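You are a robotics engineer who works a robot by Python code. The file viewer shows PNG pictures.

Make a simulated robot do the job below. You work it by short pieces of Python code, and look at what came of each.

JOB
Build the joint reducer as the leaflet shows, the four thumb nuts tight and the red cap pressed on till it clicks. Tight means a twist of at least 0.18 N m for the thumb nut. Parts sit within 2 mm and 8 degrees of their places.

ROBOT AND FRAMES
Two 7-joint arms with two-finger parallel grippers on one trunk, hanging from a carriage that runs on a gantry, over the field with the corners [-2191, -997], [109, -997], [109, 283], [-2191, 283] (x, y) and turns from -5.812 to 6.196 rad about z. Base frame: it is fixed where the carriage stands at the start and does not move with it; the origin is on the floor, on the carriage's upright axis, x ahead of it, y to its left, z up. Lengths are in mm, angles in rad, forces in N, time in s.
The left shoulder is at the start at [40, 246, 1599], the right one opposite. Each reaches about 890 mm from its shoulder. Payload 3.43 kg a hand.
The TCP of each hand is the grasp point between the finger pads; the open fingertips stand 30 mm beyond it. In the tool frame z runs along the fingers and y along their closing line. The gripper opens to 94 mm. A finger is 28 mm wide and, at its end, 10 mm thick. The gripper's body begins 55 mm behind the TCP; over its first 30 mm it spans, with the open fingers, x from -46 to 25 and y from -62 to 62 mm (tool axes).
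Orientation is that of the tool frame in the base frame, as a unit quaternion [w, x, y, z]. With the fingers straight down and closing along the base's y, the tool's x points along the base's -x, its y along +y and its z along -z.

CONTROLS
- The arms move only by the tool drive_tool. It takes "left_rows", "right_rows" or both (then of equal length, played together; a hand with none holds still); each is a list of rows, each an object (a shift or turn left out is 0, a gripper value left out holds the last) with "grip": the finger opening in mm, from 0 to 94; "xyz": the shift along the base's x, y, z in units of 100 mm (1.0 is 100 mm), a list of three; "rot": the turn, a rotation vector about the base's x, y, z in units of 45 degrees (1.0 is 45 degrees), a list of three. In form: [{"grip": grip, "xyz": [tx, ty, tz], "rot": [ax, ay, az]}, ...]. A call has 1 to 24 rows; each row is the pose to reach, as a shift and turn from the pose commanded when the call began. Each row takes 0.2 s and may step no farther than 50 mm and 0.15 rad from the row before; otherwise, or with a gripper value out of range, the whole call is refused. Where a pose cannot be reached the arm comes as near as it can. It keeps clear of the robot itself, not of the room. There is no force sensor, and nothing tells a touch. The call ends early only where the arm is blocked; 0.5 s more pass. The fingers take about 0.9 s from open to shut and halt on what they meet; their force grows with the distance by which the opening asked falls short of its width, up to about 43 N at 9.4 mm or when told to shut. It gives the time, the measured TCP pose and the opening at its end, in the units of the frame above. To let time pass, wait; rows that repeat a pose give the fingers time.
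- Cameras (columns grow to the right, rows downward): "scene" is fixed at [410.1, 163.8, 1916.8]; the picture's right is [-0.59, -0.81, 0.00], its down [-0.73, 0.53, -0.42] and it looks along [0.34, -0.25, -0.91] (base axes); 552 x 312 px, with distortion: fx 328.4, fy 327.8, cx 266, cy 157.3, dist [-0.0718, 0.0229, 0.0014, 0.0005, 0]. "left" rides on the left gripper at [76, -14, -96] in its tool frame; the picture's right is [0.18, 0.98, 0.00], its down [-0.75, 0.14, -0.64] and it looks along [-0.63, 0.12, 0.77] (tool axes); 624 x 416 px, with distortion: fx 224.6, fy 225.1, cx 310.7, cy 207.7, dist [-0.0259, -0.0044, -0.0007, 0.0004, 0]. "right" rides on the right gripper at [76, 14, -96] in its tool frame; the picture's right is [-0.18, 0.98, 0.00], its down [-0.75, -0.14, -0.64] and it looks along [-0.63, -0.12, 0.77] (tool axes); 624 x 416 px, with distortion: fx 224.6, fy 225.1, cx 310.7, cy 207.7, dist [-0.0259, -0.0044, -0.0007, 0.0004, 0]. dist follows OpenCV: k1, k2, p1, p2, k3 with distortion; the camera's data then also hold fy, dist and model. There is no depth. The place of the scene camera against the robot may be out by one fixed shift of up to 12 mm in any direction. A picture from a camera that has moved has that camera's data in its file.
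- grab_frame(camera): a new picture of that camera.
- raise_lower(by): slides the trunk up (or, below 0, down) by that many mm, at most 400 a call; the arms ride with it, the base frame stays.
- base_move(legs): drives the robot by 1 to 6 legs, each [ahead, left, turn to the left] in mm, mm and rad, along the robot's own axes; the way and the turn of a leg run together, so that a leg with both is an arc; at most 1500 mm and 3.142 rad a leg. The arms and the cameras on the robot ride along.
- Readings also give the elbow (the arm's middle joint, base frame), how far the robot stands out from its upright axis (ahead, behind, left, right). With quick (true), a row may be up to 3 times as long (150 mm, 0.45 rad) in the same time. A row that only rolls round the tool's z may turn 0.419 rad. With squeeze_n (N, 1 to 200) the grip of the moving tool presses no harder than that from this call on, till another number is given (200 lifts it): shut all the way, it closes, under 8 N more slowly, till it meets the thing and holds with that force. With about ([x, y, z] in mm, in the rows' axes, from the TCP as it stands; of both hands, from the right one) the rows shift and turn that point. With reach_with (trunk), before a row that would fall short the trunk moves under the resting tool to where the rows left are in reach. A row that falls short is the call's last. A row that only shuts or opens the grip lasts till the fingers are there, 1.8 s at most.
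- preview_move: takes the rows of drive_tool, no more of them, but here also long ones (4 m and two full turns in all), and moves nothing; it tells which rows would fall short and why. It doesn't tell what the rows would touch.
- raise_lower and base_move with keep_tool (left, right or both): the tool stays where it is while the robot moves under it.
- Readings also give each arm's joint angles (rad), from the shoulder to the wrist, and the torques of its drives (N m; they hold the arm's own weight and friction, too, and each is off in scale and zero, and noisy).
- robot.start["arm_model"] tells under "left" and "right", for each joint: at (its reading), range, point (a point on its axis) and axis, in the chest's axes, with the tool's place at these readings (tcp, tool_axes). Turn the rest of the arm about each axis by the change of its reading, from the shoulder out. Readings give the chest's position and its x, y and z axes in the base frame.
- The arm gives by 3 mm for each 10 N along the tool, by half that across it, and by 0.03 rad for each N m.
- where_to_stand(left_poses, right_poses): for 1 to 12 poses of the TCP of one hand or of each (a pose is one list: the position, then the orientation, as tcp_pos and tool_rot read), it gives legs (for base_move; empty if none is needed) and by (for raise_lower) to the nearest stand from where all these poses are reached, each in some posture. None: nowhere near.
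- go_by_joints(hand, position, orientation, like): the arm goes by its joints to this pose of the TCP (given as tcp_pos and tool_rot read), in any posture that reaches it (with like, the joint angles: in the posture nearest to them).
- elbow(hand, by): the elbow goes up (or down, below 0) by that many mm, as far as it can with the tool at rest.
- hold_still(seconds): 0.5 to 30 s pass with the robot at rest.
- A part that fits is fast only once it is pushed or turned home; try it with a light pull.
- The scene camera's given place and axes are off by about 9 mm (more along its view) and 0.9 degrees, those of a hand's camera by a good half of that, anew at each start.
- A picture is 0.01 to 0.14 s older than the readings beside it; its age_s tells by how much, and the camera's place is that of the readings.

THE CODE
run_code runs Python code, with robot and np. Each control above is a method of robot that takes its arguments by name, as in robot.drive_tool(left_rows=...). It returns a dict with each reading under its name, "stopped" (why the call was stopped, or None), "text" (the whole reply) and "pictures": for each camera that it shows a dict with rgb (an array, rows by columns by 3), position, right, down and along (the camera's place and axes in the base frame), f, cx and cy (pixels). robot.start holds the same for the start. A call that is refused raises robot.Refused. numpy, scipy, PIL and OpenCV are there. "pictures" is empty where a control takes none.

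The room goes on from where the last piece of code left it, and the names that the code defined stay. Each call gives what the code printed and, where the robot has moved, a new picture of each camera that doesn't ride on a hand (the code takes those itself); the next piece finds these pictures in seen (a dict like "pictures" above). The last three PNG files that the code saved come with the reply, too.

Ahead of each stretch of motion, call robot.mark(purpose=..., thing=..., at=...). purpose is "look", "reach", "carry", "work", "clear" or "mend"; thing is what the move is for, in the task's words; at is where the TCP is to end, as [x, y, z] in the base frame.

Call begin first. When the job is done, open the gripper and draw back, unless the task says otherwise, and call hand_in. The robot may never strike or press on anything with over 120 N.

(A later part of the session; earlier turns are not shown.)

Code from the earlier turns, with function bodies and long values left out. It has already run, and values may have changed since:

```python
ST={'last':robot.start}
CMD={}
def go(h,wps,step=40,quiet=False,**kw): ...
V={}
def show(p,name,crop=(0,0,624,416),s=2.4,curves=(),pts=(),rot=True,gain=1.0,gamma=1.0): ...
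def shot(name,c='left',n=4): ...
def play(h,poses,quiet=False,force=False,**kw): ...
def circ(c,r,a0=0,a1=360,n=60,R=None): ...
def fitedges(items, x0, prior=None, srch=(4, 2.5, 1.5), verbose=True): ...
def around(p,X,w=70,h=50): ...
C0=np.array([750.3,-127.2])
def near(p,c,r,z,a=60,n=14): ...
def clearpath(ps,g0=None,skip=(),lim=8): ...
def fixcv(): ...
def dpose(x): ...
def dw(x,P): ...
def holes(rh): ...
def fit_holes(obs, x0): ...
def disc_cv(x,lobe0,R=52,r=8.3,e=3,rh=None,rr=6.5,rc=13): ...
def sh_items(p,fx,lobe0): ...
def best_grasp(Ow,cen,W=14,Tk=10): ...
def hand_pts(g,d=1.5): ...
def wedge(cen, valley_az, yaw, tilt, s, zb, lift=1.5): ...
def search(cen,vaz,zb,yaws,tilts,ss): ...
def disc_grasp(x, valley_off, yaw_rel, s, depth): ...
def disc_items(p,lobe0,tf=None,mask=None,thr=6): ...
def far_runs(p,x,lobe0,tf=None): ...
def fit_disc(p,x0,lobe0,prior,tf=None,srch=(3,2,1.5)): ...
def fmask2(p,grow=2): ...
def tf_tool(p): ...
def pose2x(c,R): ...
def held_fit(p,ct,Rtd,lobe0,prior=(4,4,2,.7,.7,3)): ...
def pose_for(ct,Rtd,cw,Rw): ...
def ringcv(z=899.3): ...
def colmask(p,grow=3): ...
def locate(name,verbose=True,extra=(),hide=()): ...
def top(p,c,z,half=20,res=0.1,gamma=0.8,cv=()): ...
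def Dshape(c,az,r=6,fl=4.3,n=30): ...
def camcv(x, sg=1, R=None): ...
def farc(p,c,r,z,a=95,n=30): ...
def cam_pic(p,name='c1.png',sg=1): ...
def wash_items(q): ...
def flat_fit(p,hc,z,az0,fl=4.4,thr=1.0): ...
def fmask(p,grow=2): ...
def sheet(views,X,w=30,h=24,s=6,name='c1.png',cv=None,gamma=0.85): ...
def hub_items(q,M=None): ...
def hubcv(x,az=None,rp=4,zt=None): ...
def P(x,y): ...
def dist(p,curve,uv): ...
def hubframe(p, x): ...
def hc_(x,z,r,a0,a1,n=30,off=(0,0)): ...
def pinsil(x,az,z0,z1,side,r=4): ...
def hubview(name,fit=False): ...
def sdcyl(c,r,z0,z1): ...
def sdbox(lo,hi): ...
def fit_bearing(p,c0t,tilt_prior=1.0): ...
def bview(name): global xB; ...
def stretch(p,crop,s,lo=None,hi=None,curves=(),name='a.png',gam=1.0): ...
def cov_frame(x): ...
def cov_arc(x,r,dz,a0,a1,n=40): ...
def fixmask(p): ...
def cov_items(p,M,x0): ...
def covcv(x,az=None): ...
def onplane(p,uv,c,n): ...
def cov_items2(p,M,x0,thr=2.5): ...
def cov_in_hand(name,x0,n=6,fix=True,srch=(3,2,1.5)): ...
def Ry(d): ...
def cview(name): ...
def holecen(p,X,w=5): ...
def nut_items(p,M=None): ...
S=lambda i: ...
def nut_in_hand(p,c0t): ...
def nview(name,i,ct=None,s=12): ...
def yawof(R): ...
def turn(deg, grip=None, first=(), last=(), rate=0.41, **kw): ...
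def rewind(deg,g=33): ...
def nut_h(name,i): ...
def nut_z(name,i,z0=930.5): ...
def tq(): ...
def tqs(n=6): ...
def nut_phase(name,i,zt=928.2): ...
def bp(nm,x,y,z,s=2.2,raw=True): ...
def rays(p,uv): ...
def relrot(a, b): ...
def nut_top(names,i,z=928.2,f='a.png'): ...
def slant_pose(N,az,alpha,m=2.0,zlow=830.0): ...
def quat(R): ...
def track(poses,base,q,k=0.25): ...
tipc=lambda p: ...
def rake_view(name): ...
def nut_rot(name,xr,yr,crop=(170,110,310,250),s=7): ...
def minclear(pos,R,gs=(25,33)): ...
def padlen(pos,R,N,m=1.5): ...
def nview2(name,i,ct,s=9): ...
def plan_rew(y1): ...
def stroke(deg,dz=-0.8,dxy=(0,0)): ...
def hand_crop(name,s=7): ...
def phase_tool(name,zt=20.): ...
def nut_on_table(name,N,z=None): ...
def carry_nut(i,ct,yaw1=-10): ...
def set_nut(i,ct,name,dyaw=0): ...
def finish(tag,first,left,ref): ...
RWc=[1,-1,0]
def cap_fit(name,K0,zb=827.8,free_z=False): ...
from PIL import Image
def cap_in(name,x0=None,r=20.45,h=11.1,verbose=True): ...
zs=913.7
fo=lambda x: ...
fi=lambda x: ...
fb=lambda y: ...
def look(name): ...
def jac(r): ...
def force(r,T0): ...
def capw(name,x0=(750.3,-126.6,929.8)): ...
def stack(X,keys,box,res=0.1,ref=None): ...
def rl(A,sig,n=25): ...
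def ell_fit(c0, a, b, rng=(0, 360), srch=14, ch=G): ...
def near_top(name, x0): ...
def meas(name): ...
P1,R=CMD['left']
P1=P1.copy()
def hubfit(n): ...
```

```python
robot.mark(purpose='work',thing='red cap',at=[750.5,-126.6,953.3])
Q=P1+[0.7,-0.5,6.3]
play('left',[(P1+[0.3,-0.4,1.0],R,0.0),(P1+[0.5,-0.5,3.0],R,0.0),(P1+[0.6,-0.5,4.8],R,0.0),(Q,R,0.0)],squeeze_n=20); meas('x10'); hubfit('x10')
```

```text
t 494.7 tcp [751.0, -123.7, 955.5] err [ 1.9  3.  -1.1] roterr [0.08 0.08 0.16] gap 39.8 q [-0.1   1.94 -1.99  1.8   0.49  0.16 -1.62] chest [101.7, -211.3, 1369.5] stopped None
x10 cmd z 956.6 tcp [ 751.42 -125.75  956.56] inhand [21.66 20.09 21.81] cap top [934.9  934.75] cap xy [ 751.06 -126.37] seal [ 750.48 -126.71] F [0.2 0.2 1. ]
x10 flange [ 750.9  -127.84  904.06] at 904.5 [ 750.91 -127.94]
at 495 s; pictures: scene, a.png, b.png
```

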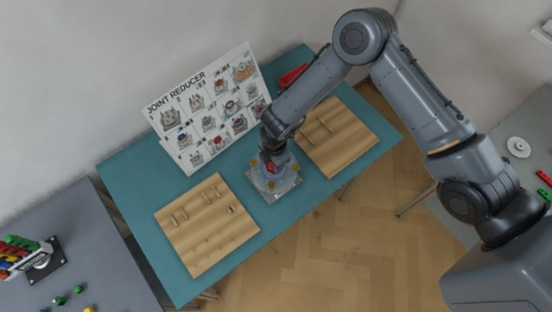

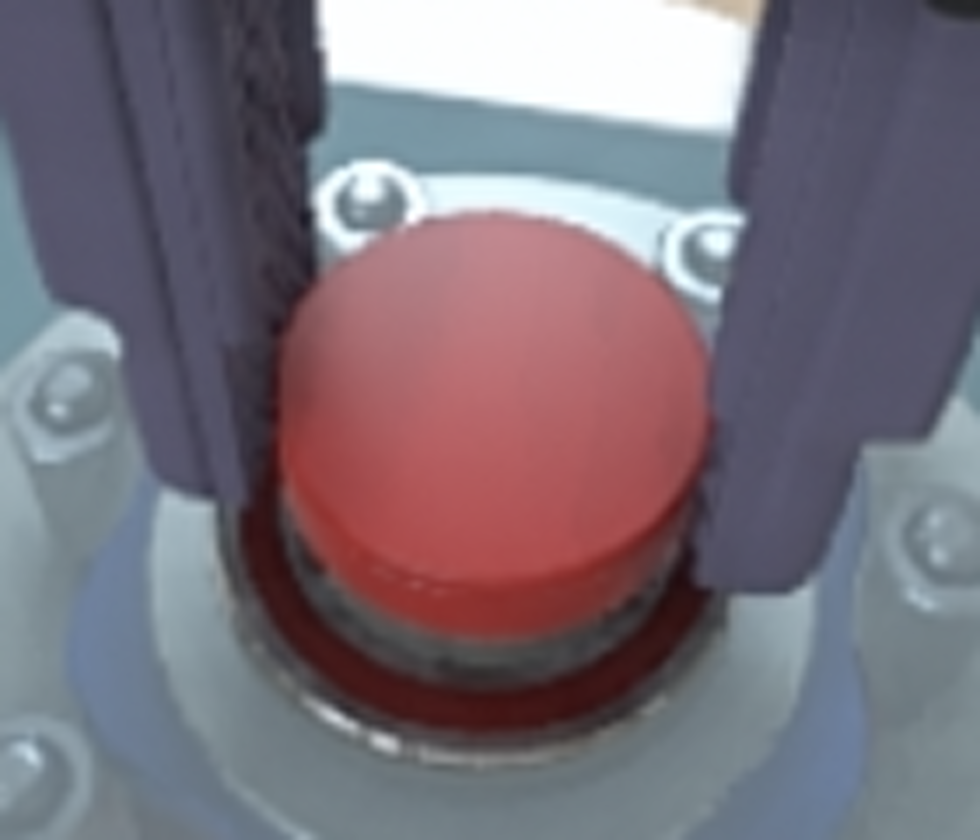

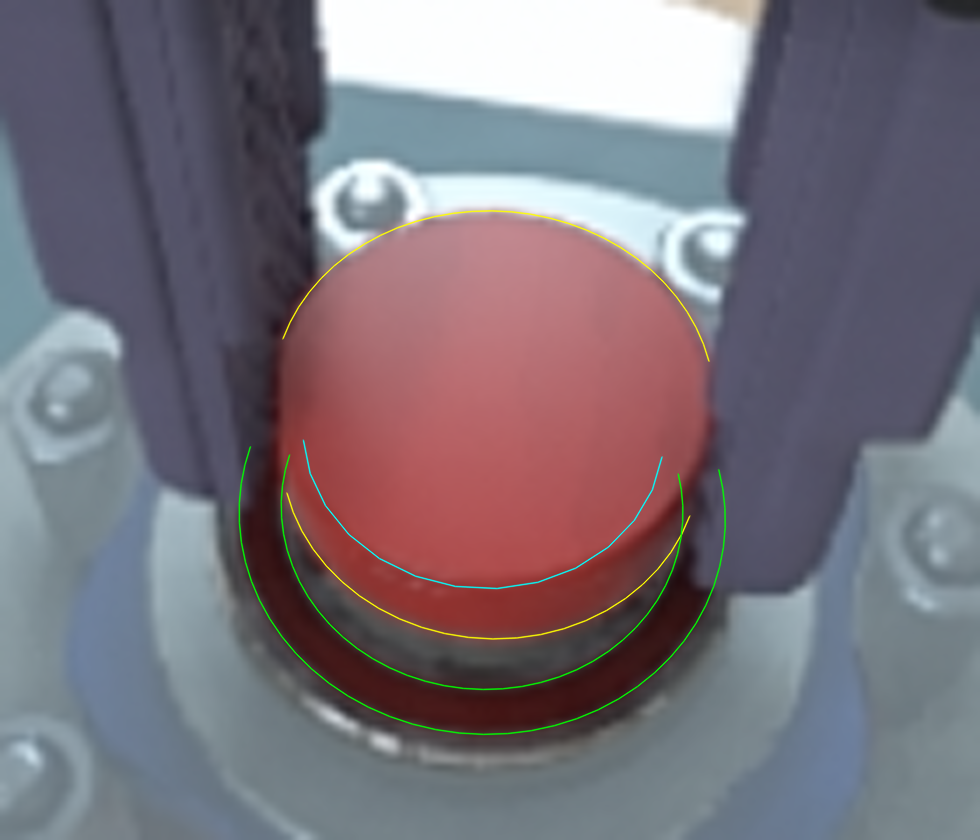

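```python
def offsets(n,z0):
    q=V[n]; M=fmask(q,2); M1=fmask(q,1)
    ff2=lambda x:near(q,x,35.4,904.5,100,70)
    y=fitedges([(q,ff2,dict(thr=4,sign=-1,mask=M))],[750.2,-127.6],prior=[9,9],srch=(4,2.5,1.5),verbose=False)
    # cap's near bottom edge and far top edge, at a fixed nominal height
    a=fitedges([(q,lambda x:near(q,x,20.45,z0-11.1,65,50),dict(thr=8,w=RWc,sign=-1,mask=M1))],[750.3,-126.6],prior=[9,9],srch=(4,2.5,1.5),verbose=False)
    try: b=fitedges([(q,lambda x:farc(q,x,20.45,z0-.6,65,50),dict(thr=8,w=RWc,sign=-1,mask=M1))],[750.3,-126.6],prior=[9,9],srch=(4,2.5,1.5),verbose=False)
    except Exception: b=np.zeros(2)*np.nan
    print(n,'flange',np.round(y,2),'near-flange',np.round(a-y,2),'far-flange',np.round(b-y,2))
for n in ['w7','w8','w9','w12','w13','w14','w15','w16','x1','x2','x3','x4','x5','x6','x9']: offsets(n,929.6)
```

```text
w7 flange [ 750.3  -127.53] near-flange [-0.63  2.03] far-flange [-0.64  2.53]
w8 flange [ 750.52 -127.32] near-flange [-0.21  1.47] far-flange [-0.2   1.45]
w9 flange [ 750.51 -127.43] near-flange [-0.33  1.5 ] far-flange [-0.24  1.49]
w12 flange [ 750.41 -127.89] near-flange [-0.02  1.53] far-flange [0.09 1.83]
w13 flange [ 750.85 -128.21] near-flange [-0.23  1.48] far-flange [0.7  1.35]
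w14 flange [ 751.01 -128.12] near-flange [-0.23  1.51] far-flange [3.63 2.85]
w15 flange [ 750.86 -128.31] near-flange [-0.22  1.43] far-flange [-0.11  1.43]
w16 flange [ 750.76 -128.34] near-flange [-0.36  1.44] far-flange [-0.29  1.55]
x1 flange [ 750.49 -128.75] near-flange [-0.42  2.29] far-flange [-0.41  2.15]
x2 flange [ 750.72 -128.08] near-flange [-0.01  2.17] far-flange [0.12 1.72]
x3 flange [ 751.09 -128.09] near-flange [-0.08  1.79] far-flange [-0.07  1.71]
x4 flange [ 751.05 -128.12] near-flange [-0.17  1.65] far-flange [-0.25  1.64]
x5 flange [ 750.84 -128.57] near-flange [-0.27  1.46] far-flange [-0.32  1.53]
x6 flange [ 750.84 -128.59] near-flange [-0.35  1.44] far-flange [-0.37  1.55]
x9 flange [ 750.76 -127.87] near-flange [-0.42  1.49] far-flange [-0.27  1.64]
at 495 s; pictures: none, as the robot has not moved
```

```python
P0,R=CMD['left']; P0=P0.copy()
robot.mark(purpose='mend',thing='red cap',at=[750.9,-126.2,962.5])
xy=P0[:2]+[-0.2,0.0]
play('left',[(np.r_[xy,z],R,0.0) for z in (961,972,984,987,978,968,963.5)],squeeze_n=200)
TC=np.array([0.45,0.3,21.7])
p,xc,xb=look('y0'); T3=np.array(ST['last']['left_joint torques'])
```

```text
t 496.6 tcp [750.0, -126.1, 963.5] err [1.1 0.6 0. ] roterr [0.08 0.08 0.16] gap 39.6 q [-0.11  1.96 -1.99  1.82  0.5   0.17 -1.62] chest [101.8, -211.3, 1369.4] stopped None
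locate y0 [ 0.59 -1.06  0.28] n [96, 0] med 0.15 true tcp [ 750.6  -126.55  963.96] cmd err [1.7  0.15 0.46]
fit [ 0.53  0.38 21.55] n [28, 22] med 0.09
fit [ 750.25 -126.7 ] n [25, 32] med 0.07
cap top [ 750.18 -127.08  942.41] nominal [ 750.26 -126.99  942.26] zerr 0.0
at 497 s; pictures: scene, a.png, b.png
```

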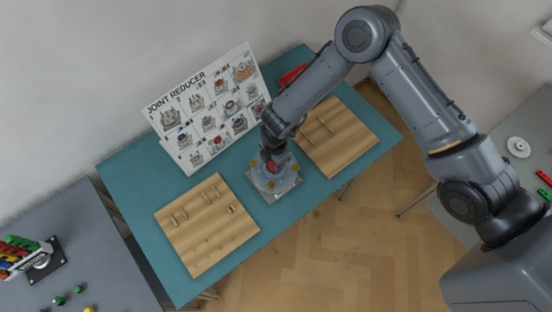

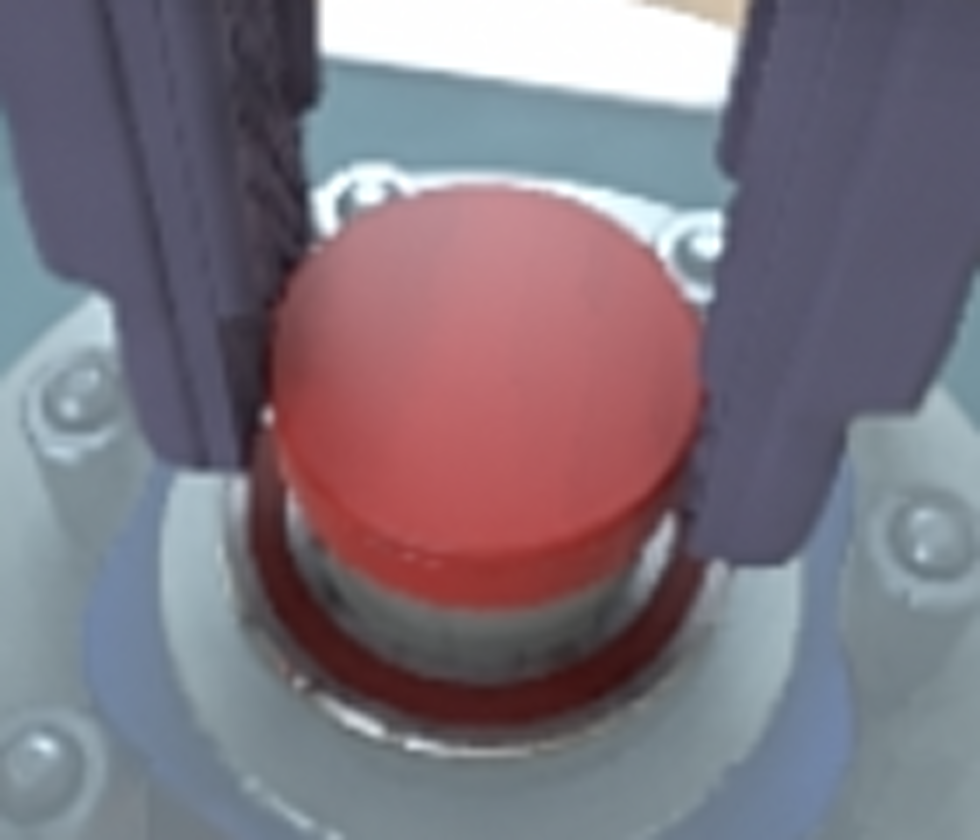

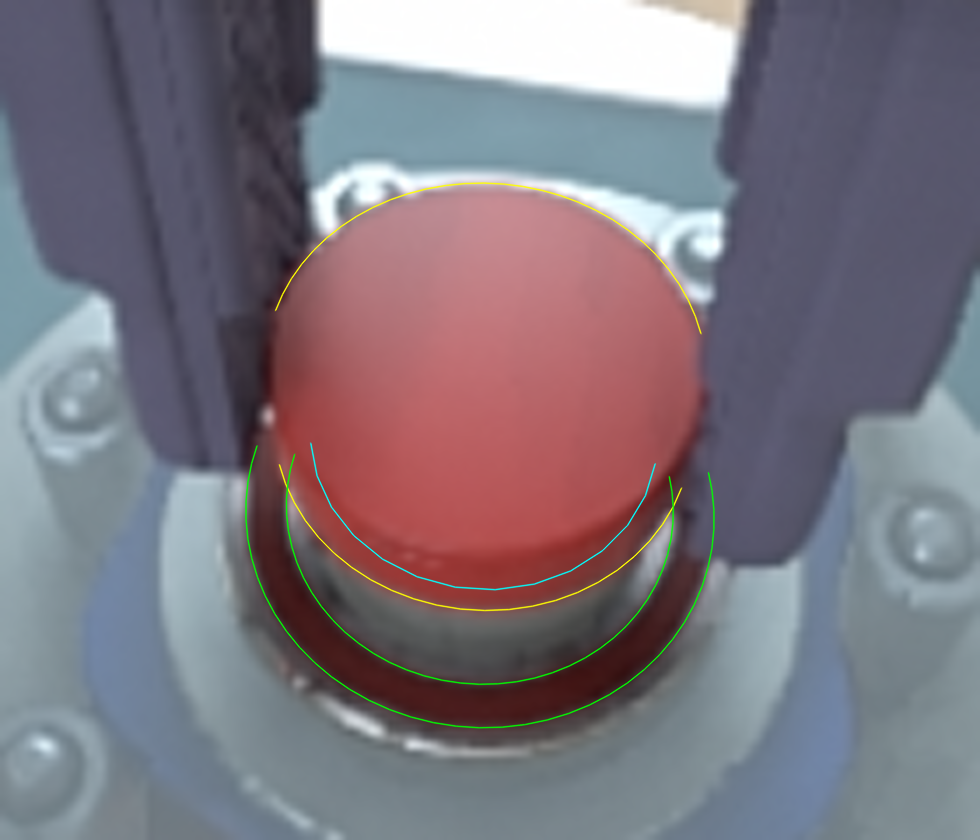

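```python
P0,R=CMD['left']; P0=P0.copy()
robot.mark(purpose='work',thing='red cap',at=[750.8,-126.4,951.0])
for i,(z,dx) in enumerate([(952.0,0),(949.5,-.1),(947.0,-.4),(941.0,-1.3)]):
    go('left',[([P0[0]+dx,P0[1],z],None,None,3.0)],quiet=True); meas('y%d'%(i+1))
```

```text
y1 cmd z 952.0 tcp [ 750.09 -125.97  952.15] inhand [21.4  20.14 21.81] cap top [930.75 930.34] cap xy [ 749.77 -126.67] seal [ 750.04 -126.77] F [-1.1  0.3 -0.2]
y2 cmd z 949.5 tcp [ 750.13 -125.89  952.08] inhand [21.42 20.13 21.81] cap top [930.66 930.26] cap xy [ 749.8  -126.59] seal [ 749.97 -126.71] F [ 0.6  1.6 -8.4]
y3 cmd z 947.0 tcp [ 750.36 -125.89  951.79] inhand [21.35 20.15 21.77] cap top [930.43 930.01] cap xy [ 750.02 -126.54] seal [ 750.08 -126.83] F [ 1.9 -0.2 -9.8]
y4 cmd z 941.0 tcp [ 750.8  -125.83  950.95] inhand [21.31 20.13 21.64] cap top [929.64 929.31] cap xy [ 750.3  -126.43] seal [ 750.1  -126.56] F [  5.2   2.5 -25.6]
at 500 s; pictures: scene, a.png, b.png
```

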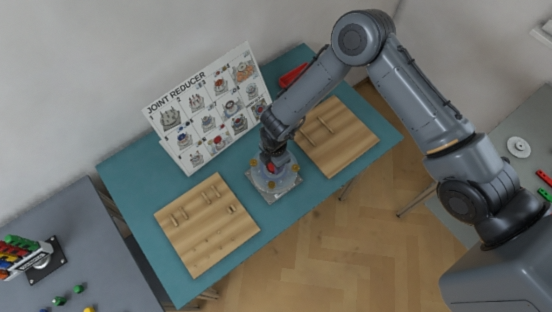

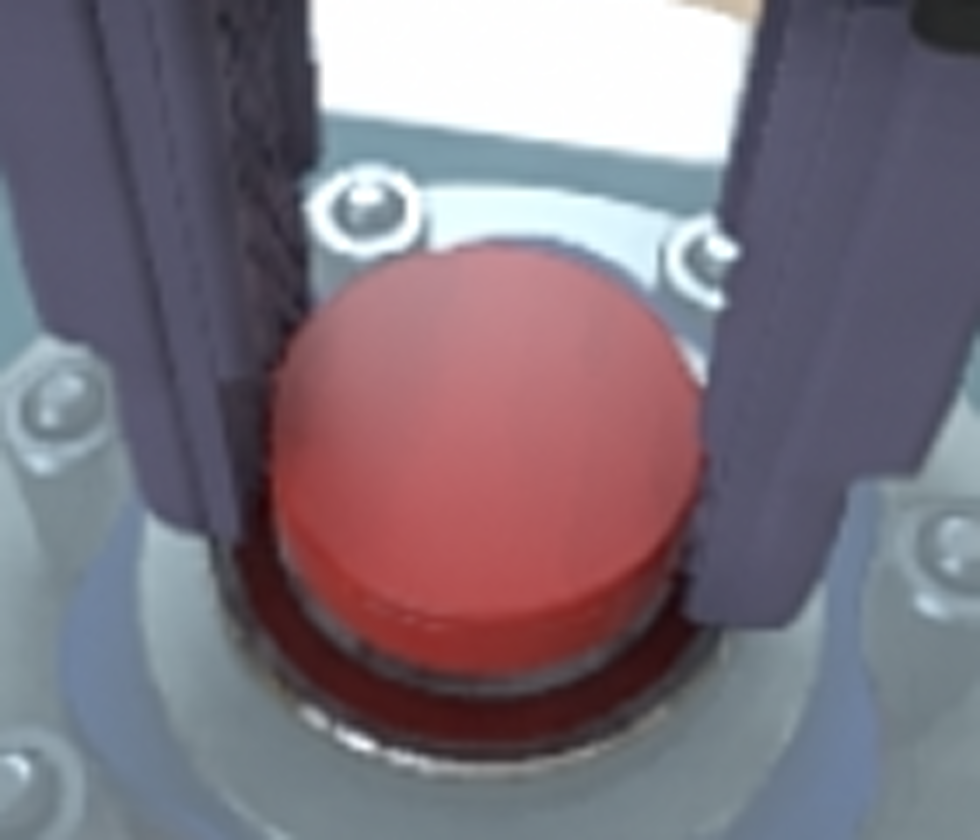

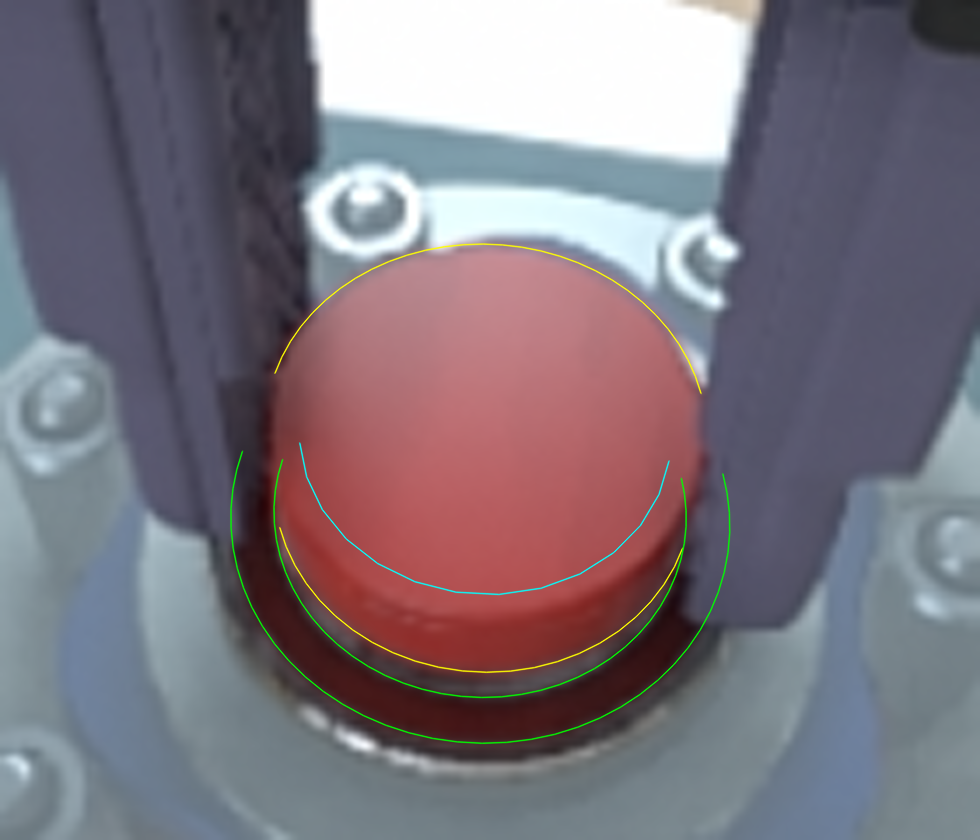

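```python
P1=np.array([P0[0]-0.3,P0[1]-0.3,950.3])
go('left',[(P1,None,None,3.5)],quiet=True); meas('y5'); hubfit('y5')
robot.mark(purpose='work',thing='red cap',at=[750.6,-126.4,952.0])
play('left',[(P1+[0.1,0,1.3],R,0.0),(P1+[0.3,0,2.6],R,0.0)],quiet=True,squeeze_n=4); meas('y6'); hubfit('y6')
for n in ['y1','y2','y3','y4','y5','y6']: offsets(n,929.6)
```

```text
y5 cmd z 950.3 tcp [ 749.88 -126.48  950.97] inhand [21.27 20.2  21.63] cap top [929.7  929.35] cap xy [ 749.5  -127.01] seal [ 749.35 -127.12] F [ 0.2 -0.5 -1.1]
y5 flange [ 749.91 -128.39  904.52] at 904.5 [ 749.91 -128.38]
y6 cmd z 952.9 tcp [ 750.02 -127.26  952.37] inhand [21.11 21.02 21.65] cap top [931.26 930.73] cap xy [ 749.77 -127.9 ] seal [ 750.4  -128.92] F [-0.4 -0.3  1.6]
y6 flange [ 750.11 -128.69  905.48] at 904.5 [ 750.05 -128.45]
y1 flange [ 750.52 -128.07] near-flange [-0.79  1.97] far-flange [-0.79  2.62]
y2 flange [ 750.38 -128.03] near-flange [-0.63  1.97] far-flange [-0.61  2.58]
y3 flange [ 750.54 -128.07] near-flange [-0.57  1.95] far-flange [-0.54  2.46]
y4 flange [ 750.63 -127.87] near-flange [-0.31  1.44] far-flange [-0.27  1.56]
y5 flange [ 749.91 -128.38] near-flange [-0.41  1.4 ] far-flange [-0.31  1.56]
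y6 flange [ 750.05 -128.45] near-flange [-0.39  1.27] far-flange [-0.38  2.17]
at 502 s; pictures: scene, a.png, b.png
```

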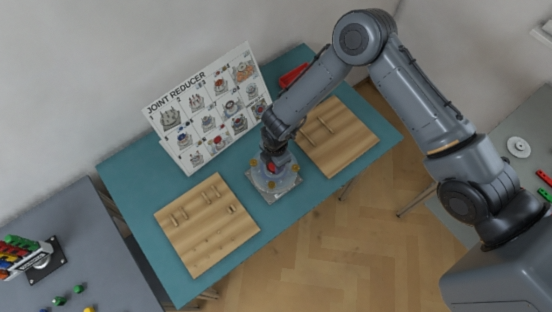

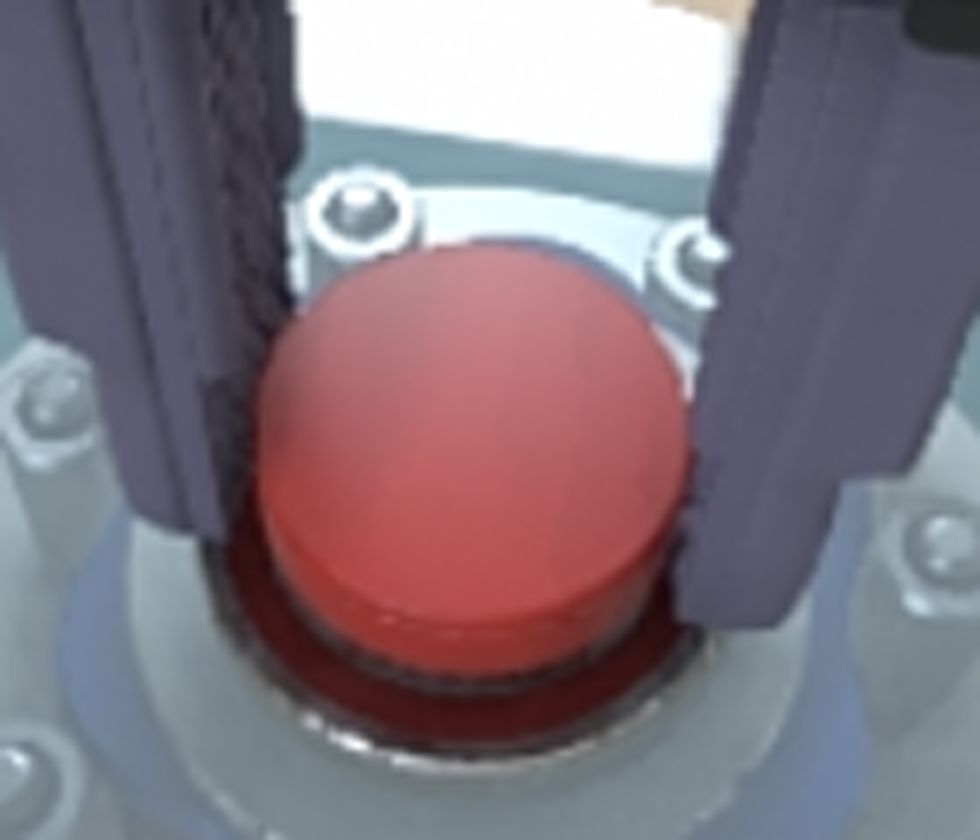

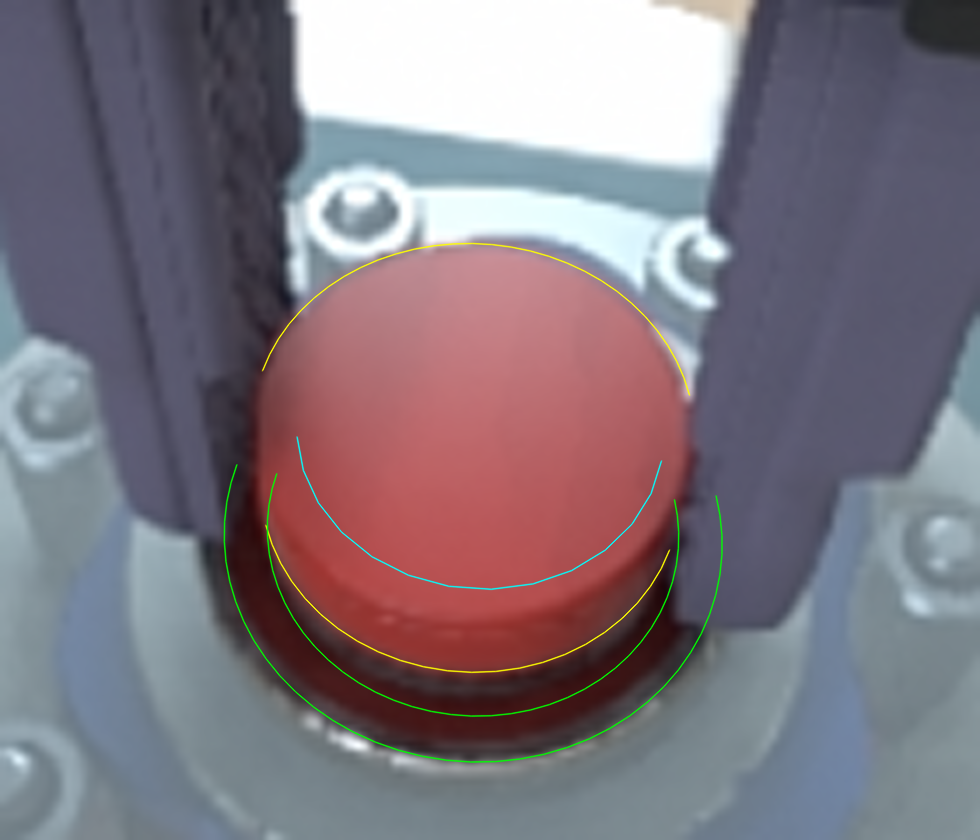

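```python
robot.mark(purpose='work',thing='red cap',at=[750.6,-126.5,951.0])
play('left',[(P1+[0.5,0.2,0.5],R,0.0),(P1+[0.5,0.2,-1.3],R,0.0)],quiet=True); meas('y7'); hubfit('y7'); offsets('y7',929.6)
```

```text
y7 cmd z 949.0 tcp [ 750.66 -126.78  950.94] inhand [21.22 20.09 21.5 ] cap top [929.71 929.43] cap xy [ 750.15 -127.27] seal [ 750.1  -127.23] F [ 1.1 -1.1 -3.3]
y7 flange [ 750.53 -128.67  904.55] at 904.5 [ 750.54 -128.66]
y7 flange [ 750.54 -128.66] near-flange [-0.34  1.41] far-flange [-0.33  1.53]
at 503 s; pictures: scene, a.png, b.png
```

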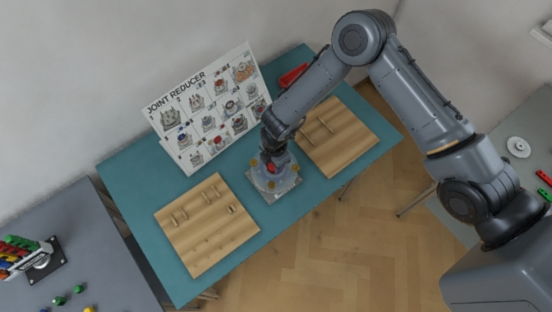

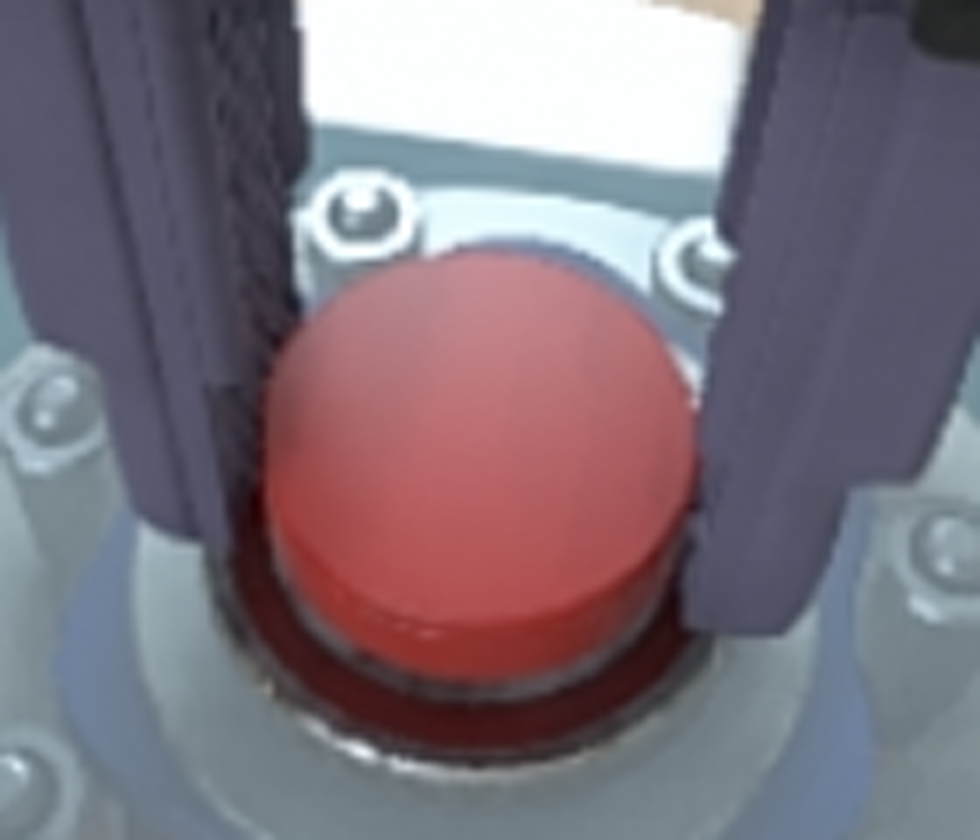

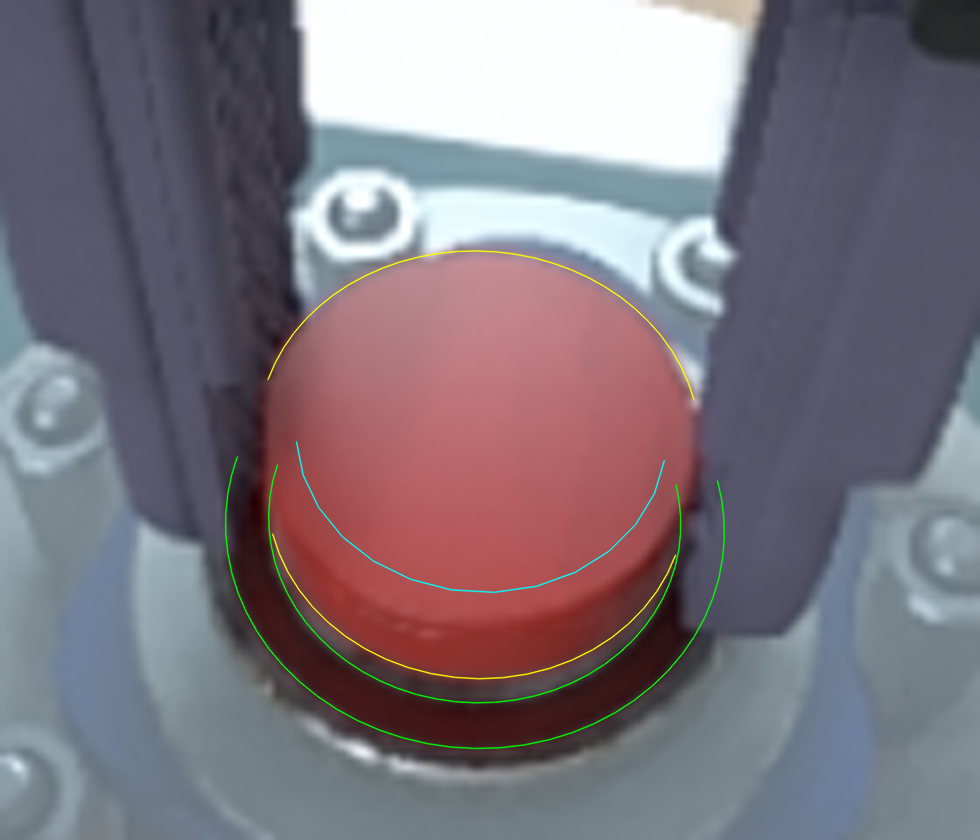

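```python
P0,R=CMD['left']; P0=P0.copy()
END=np.array([715.0,-135.0,1075.0])
robot.mark(purpose='clear',thing='red cap',at=[float(v) for v in END])
r=play('left',[(P0,R,54.0)],squeeze_n=200)
assert r['left_finger_gap']>48
ps=[(P0+[0,0,14],R,56.0),(P0+[0,0,42],R,66.0),(np.array([741,-128,1025.]),R,80.0),(np.array([726,-132,1058.]),R,90.0),(END+[2,1,-3],R,94.0),(END,R,94.0)]
clearpath(ps,g0=54,skip=('boss',),lim=5)
r=play('left',ps)
p=shot('z0'); locate('z0')
c=np.r_[C0,915]
show(p,'a.png',crop=around(p,c,110,95),s=5,gamma=.85)
Image.fromarray(np.clip(p['rgb'],0,255).astype(np.uint8)).resize((1248,832),Image.LANCZOS).save('b.png')
```

```text
t 504.1 tcp [749.8, -126.9, 950.3] err [ 0.7 -0.1  1.3] roterr [0.   0.32 0.16] gap 53.5 q [-0.1   1.92 -1.98  1.79  0.49  0.16 -1.61] chest [102.7, -210.9, 1369.5] stopped None
t 505.8 tcp [716.4, -134.6, 1076.0] err [1.4 0.4 1. ] roterr [ 0.24 -0.08  0.  ] gap 93.8 q [-0.2   2.29 -2.    2.09  0.52  0.26 -1.7 ] chest [102.7, -210.9, 1369.8] stopped None
locate z0 [ 0.46 -1.34  0.53] n [114, 21] med 0.1 true tcp [ 717.12 -135.93 1076.25] cmd err [ 2.12 -0.93  1.25]
at 506 s; pictures: scene, a.png, b.png
```

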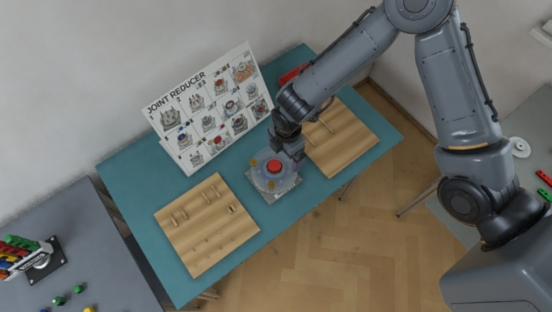

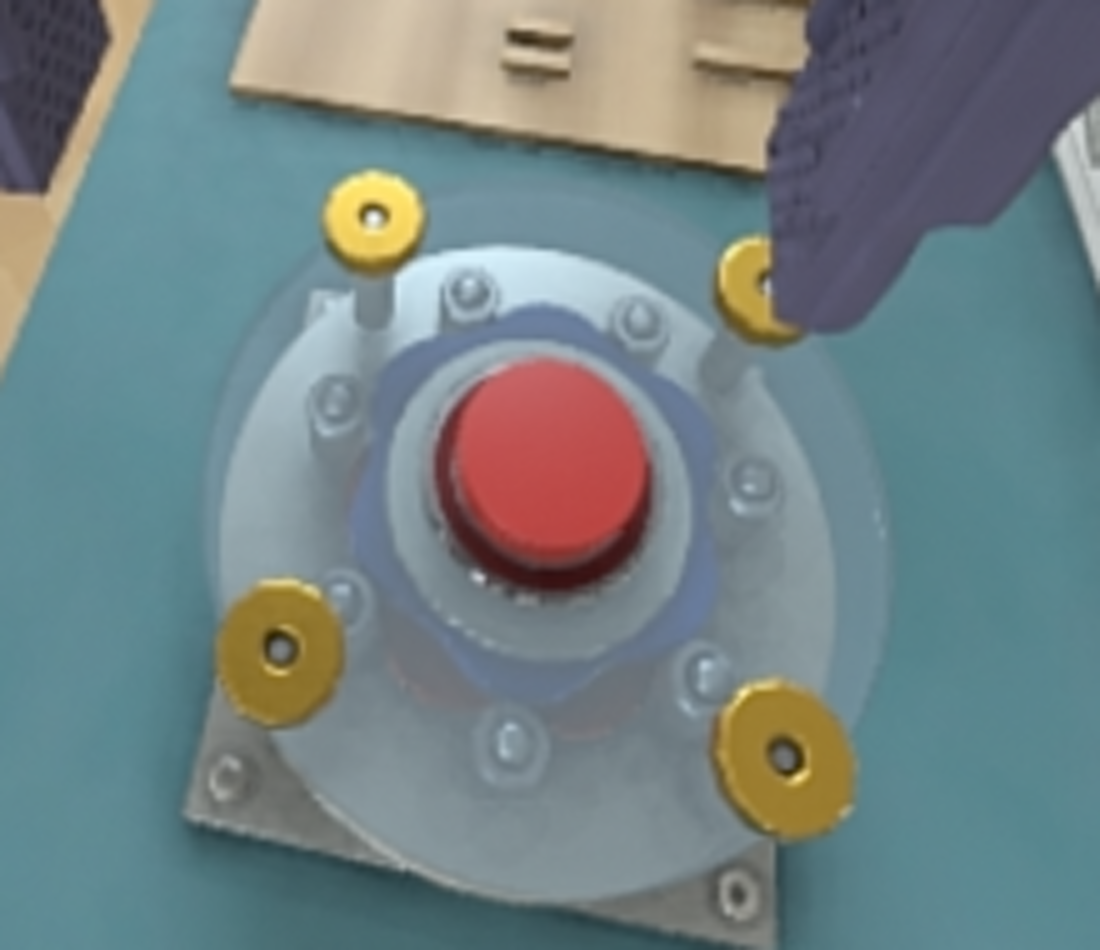

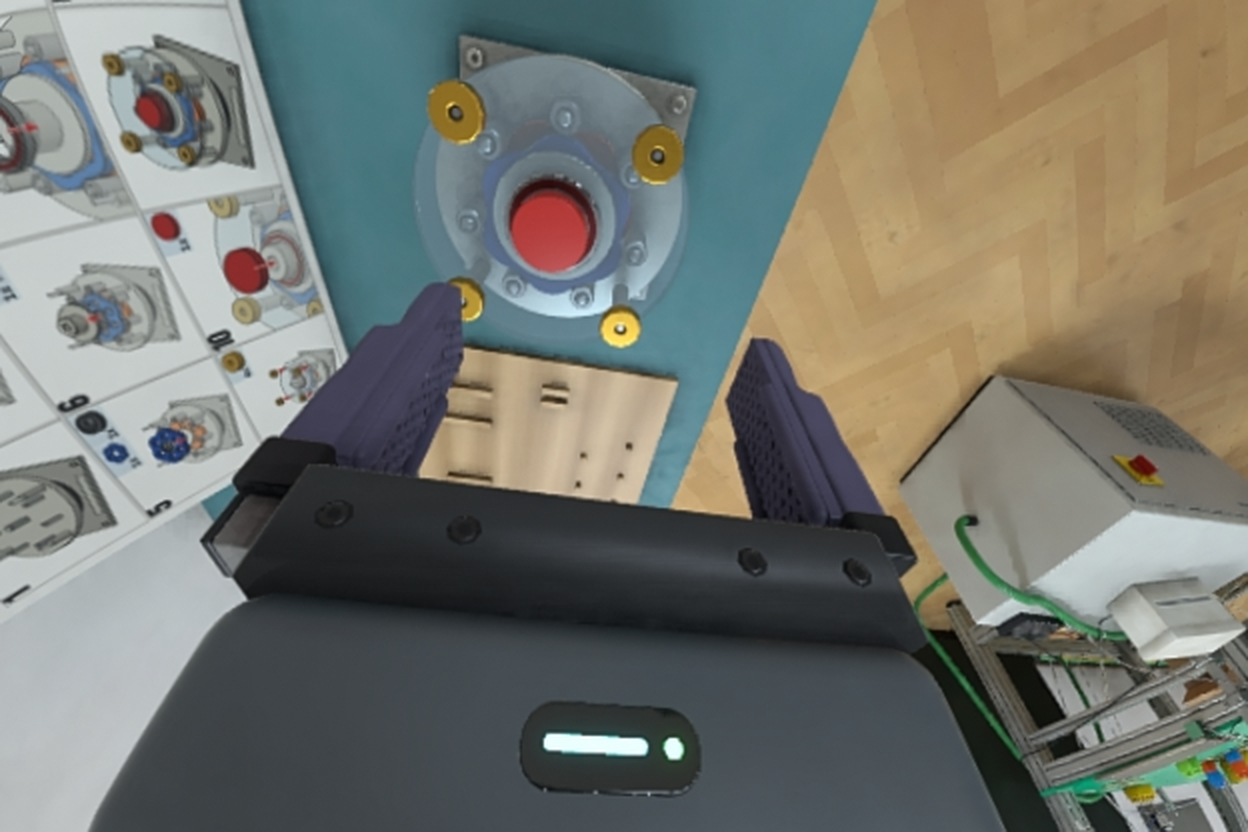

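```python
p=V['z0']; M=fmask(p,2)
cf=lambda x:farc(p,x,20.45,929.0,80,40)
x=fitedges([(p,cf,dict(thr=8,w=RWc,sign=-1,mask=M))],[750.3,-127.0],prior=[9,9],srch=(3,2,1.5)); print('cap xy',x,'off axis',x-C0)
fo=lambda x:near(p,x,24.96,zs,90,40)
y=fitedges([(p,fo,dict(thr=8,sign=1,mask=M))],[750.3,-127.0],prior=[9,9],srch=(3,2,1.5)); print('bearing xy',y,'off axis',y-C0)
for i in range(4):
    try: print(i,nut_z('z0',i,928.3))
    except Exception as e: print(i,'n/a',e)
show(p,'a.png',crop=around(p,np.r_[C0,915],110,95),s=5,gamma=.85,curves=[cf(x),fo(y)]+[(circ([*S(i)[:2],928.3],13),(0,255,0)) for i in range(4)]+[(circ([*C0,914.2],78),(0,255,255))])
s0=np.clip(V['S0']['rgb'],0,255).astype(np.uint8); s1=robot.grab_frame(camera='scene')['pictures']['scene']['rgb']
Image.fromarray(np.vstack([s0,np.asarray(s1,np.uint8)])).resize((1104,1248),Image.LANCZOS).save('b.png')
```

```text
fit [ 750.23 -127.51] n [40] med 0.04
cap xy [ 750.23011354 -127.51414623] off axis [-0.06988646 -0.31414623]
fit [ 750.36 -128.  ] n [40] med 0.23
bearing xy [ 750.35911975 -127.9998645 ] off axis [ 0.05911975 -0.7998645 ]
0 [928.19   3.32 926.53]
1 [928.89   2.35 927.71]
2 [9.2886e+02 1.9000e-01 9.2877e+02]
3 [930.59   3.09 929.04]
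at 506 s; pictures: a.png, b.png
```

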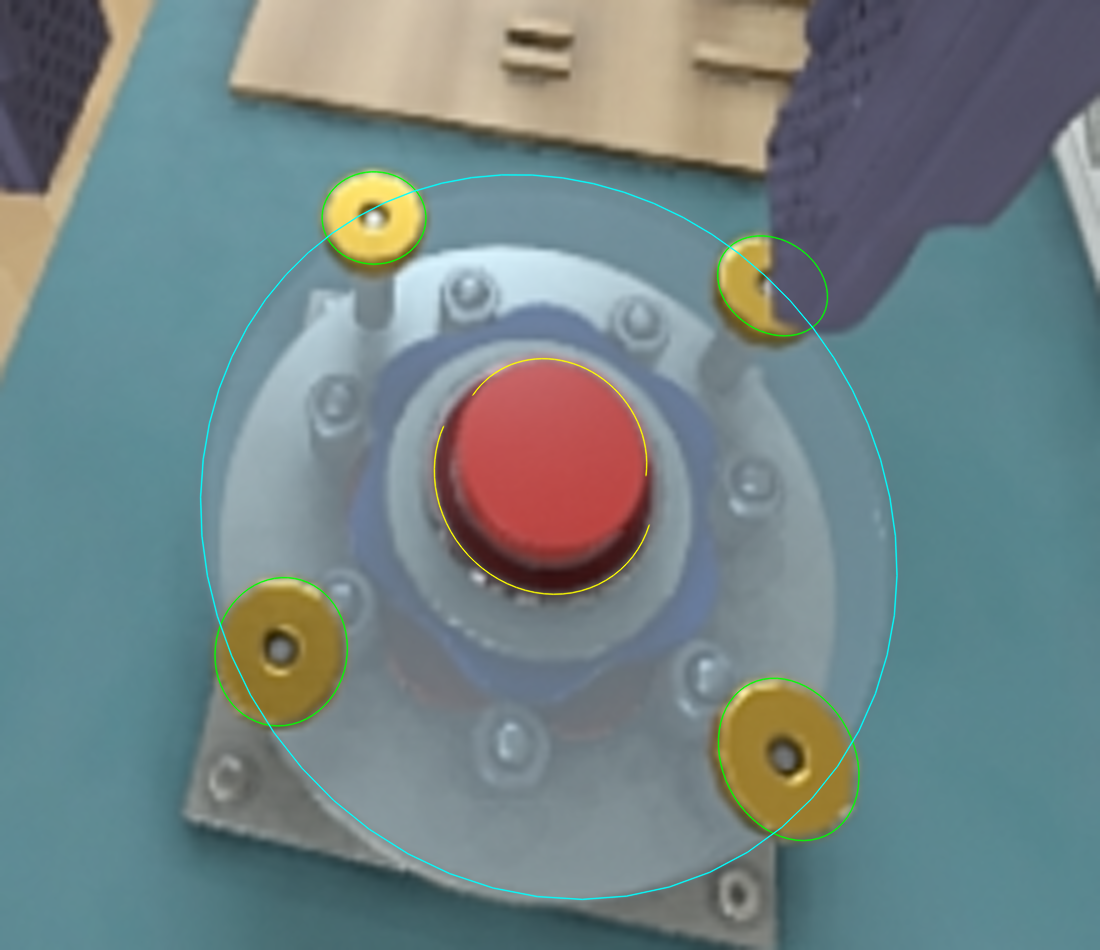

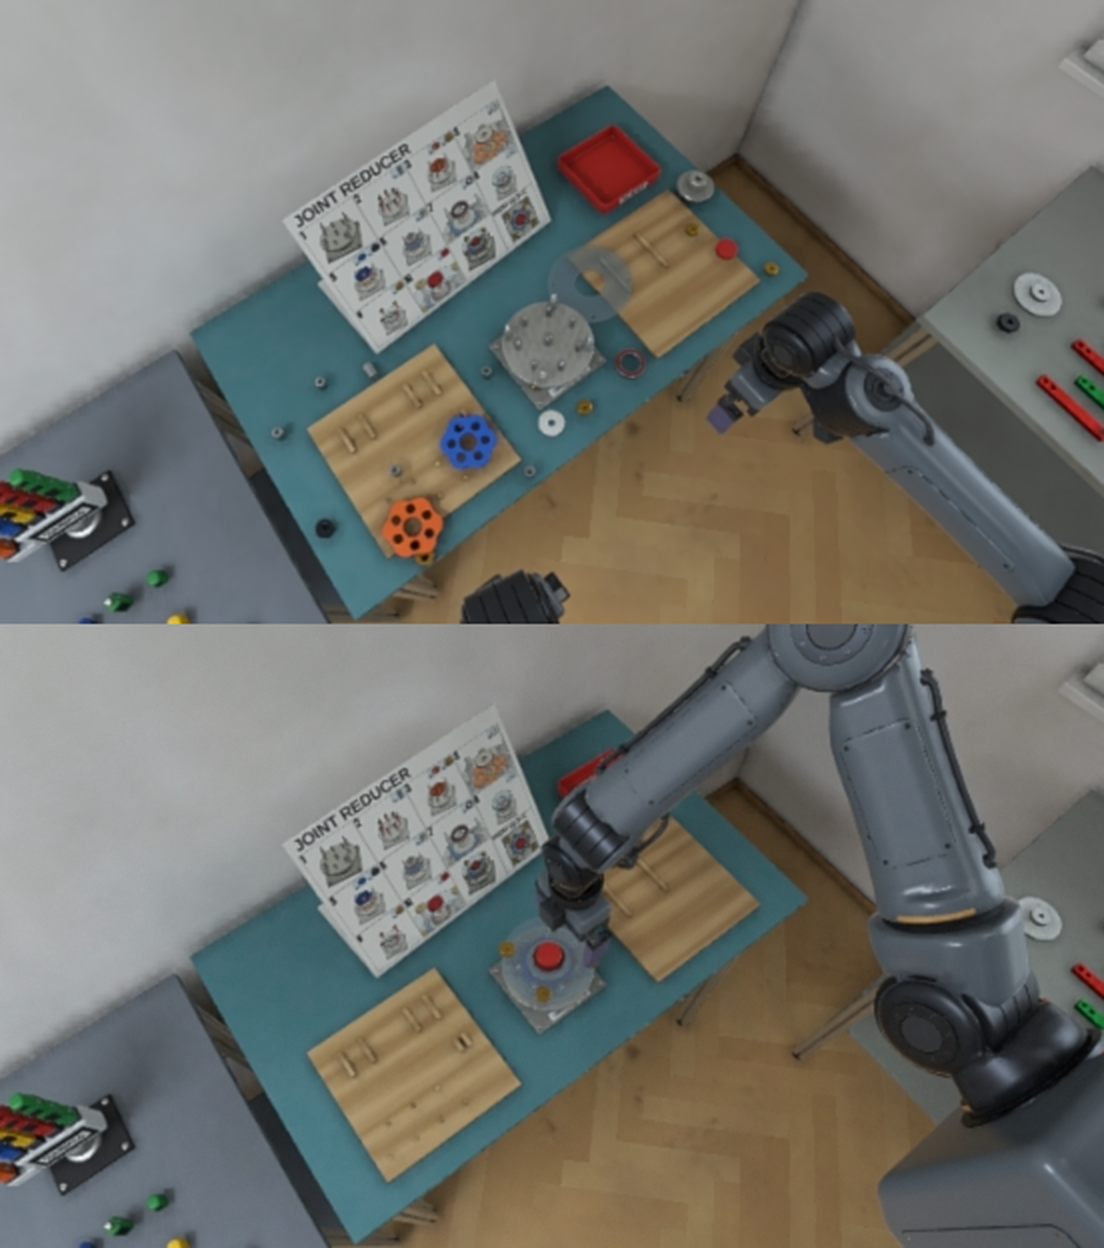

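Request:
hand_in()

```text
Handed in.
```

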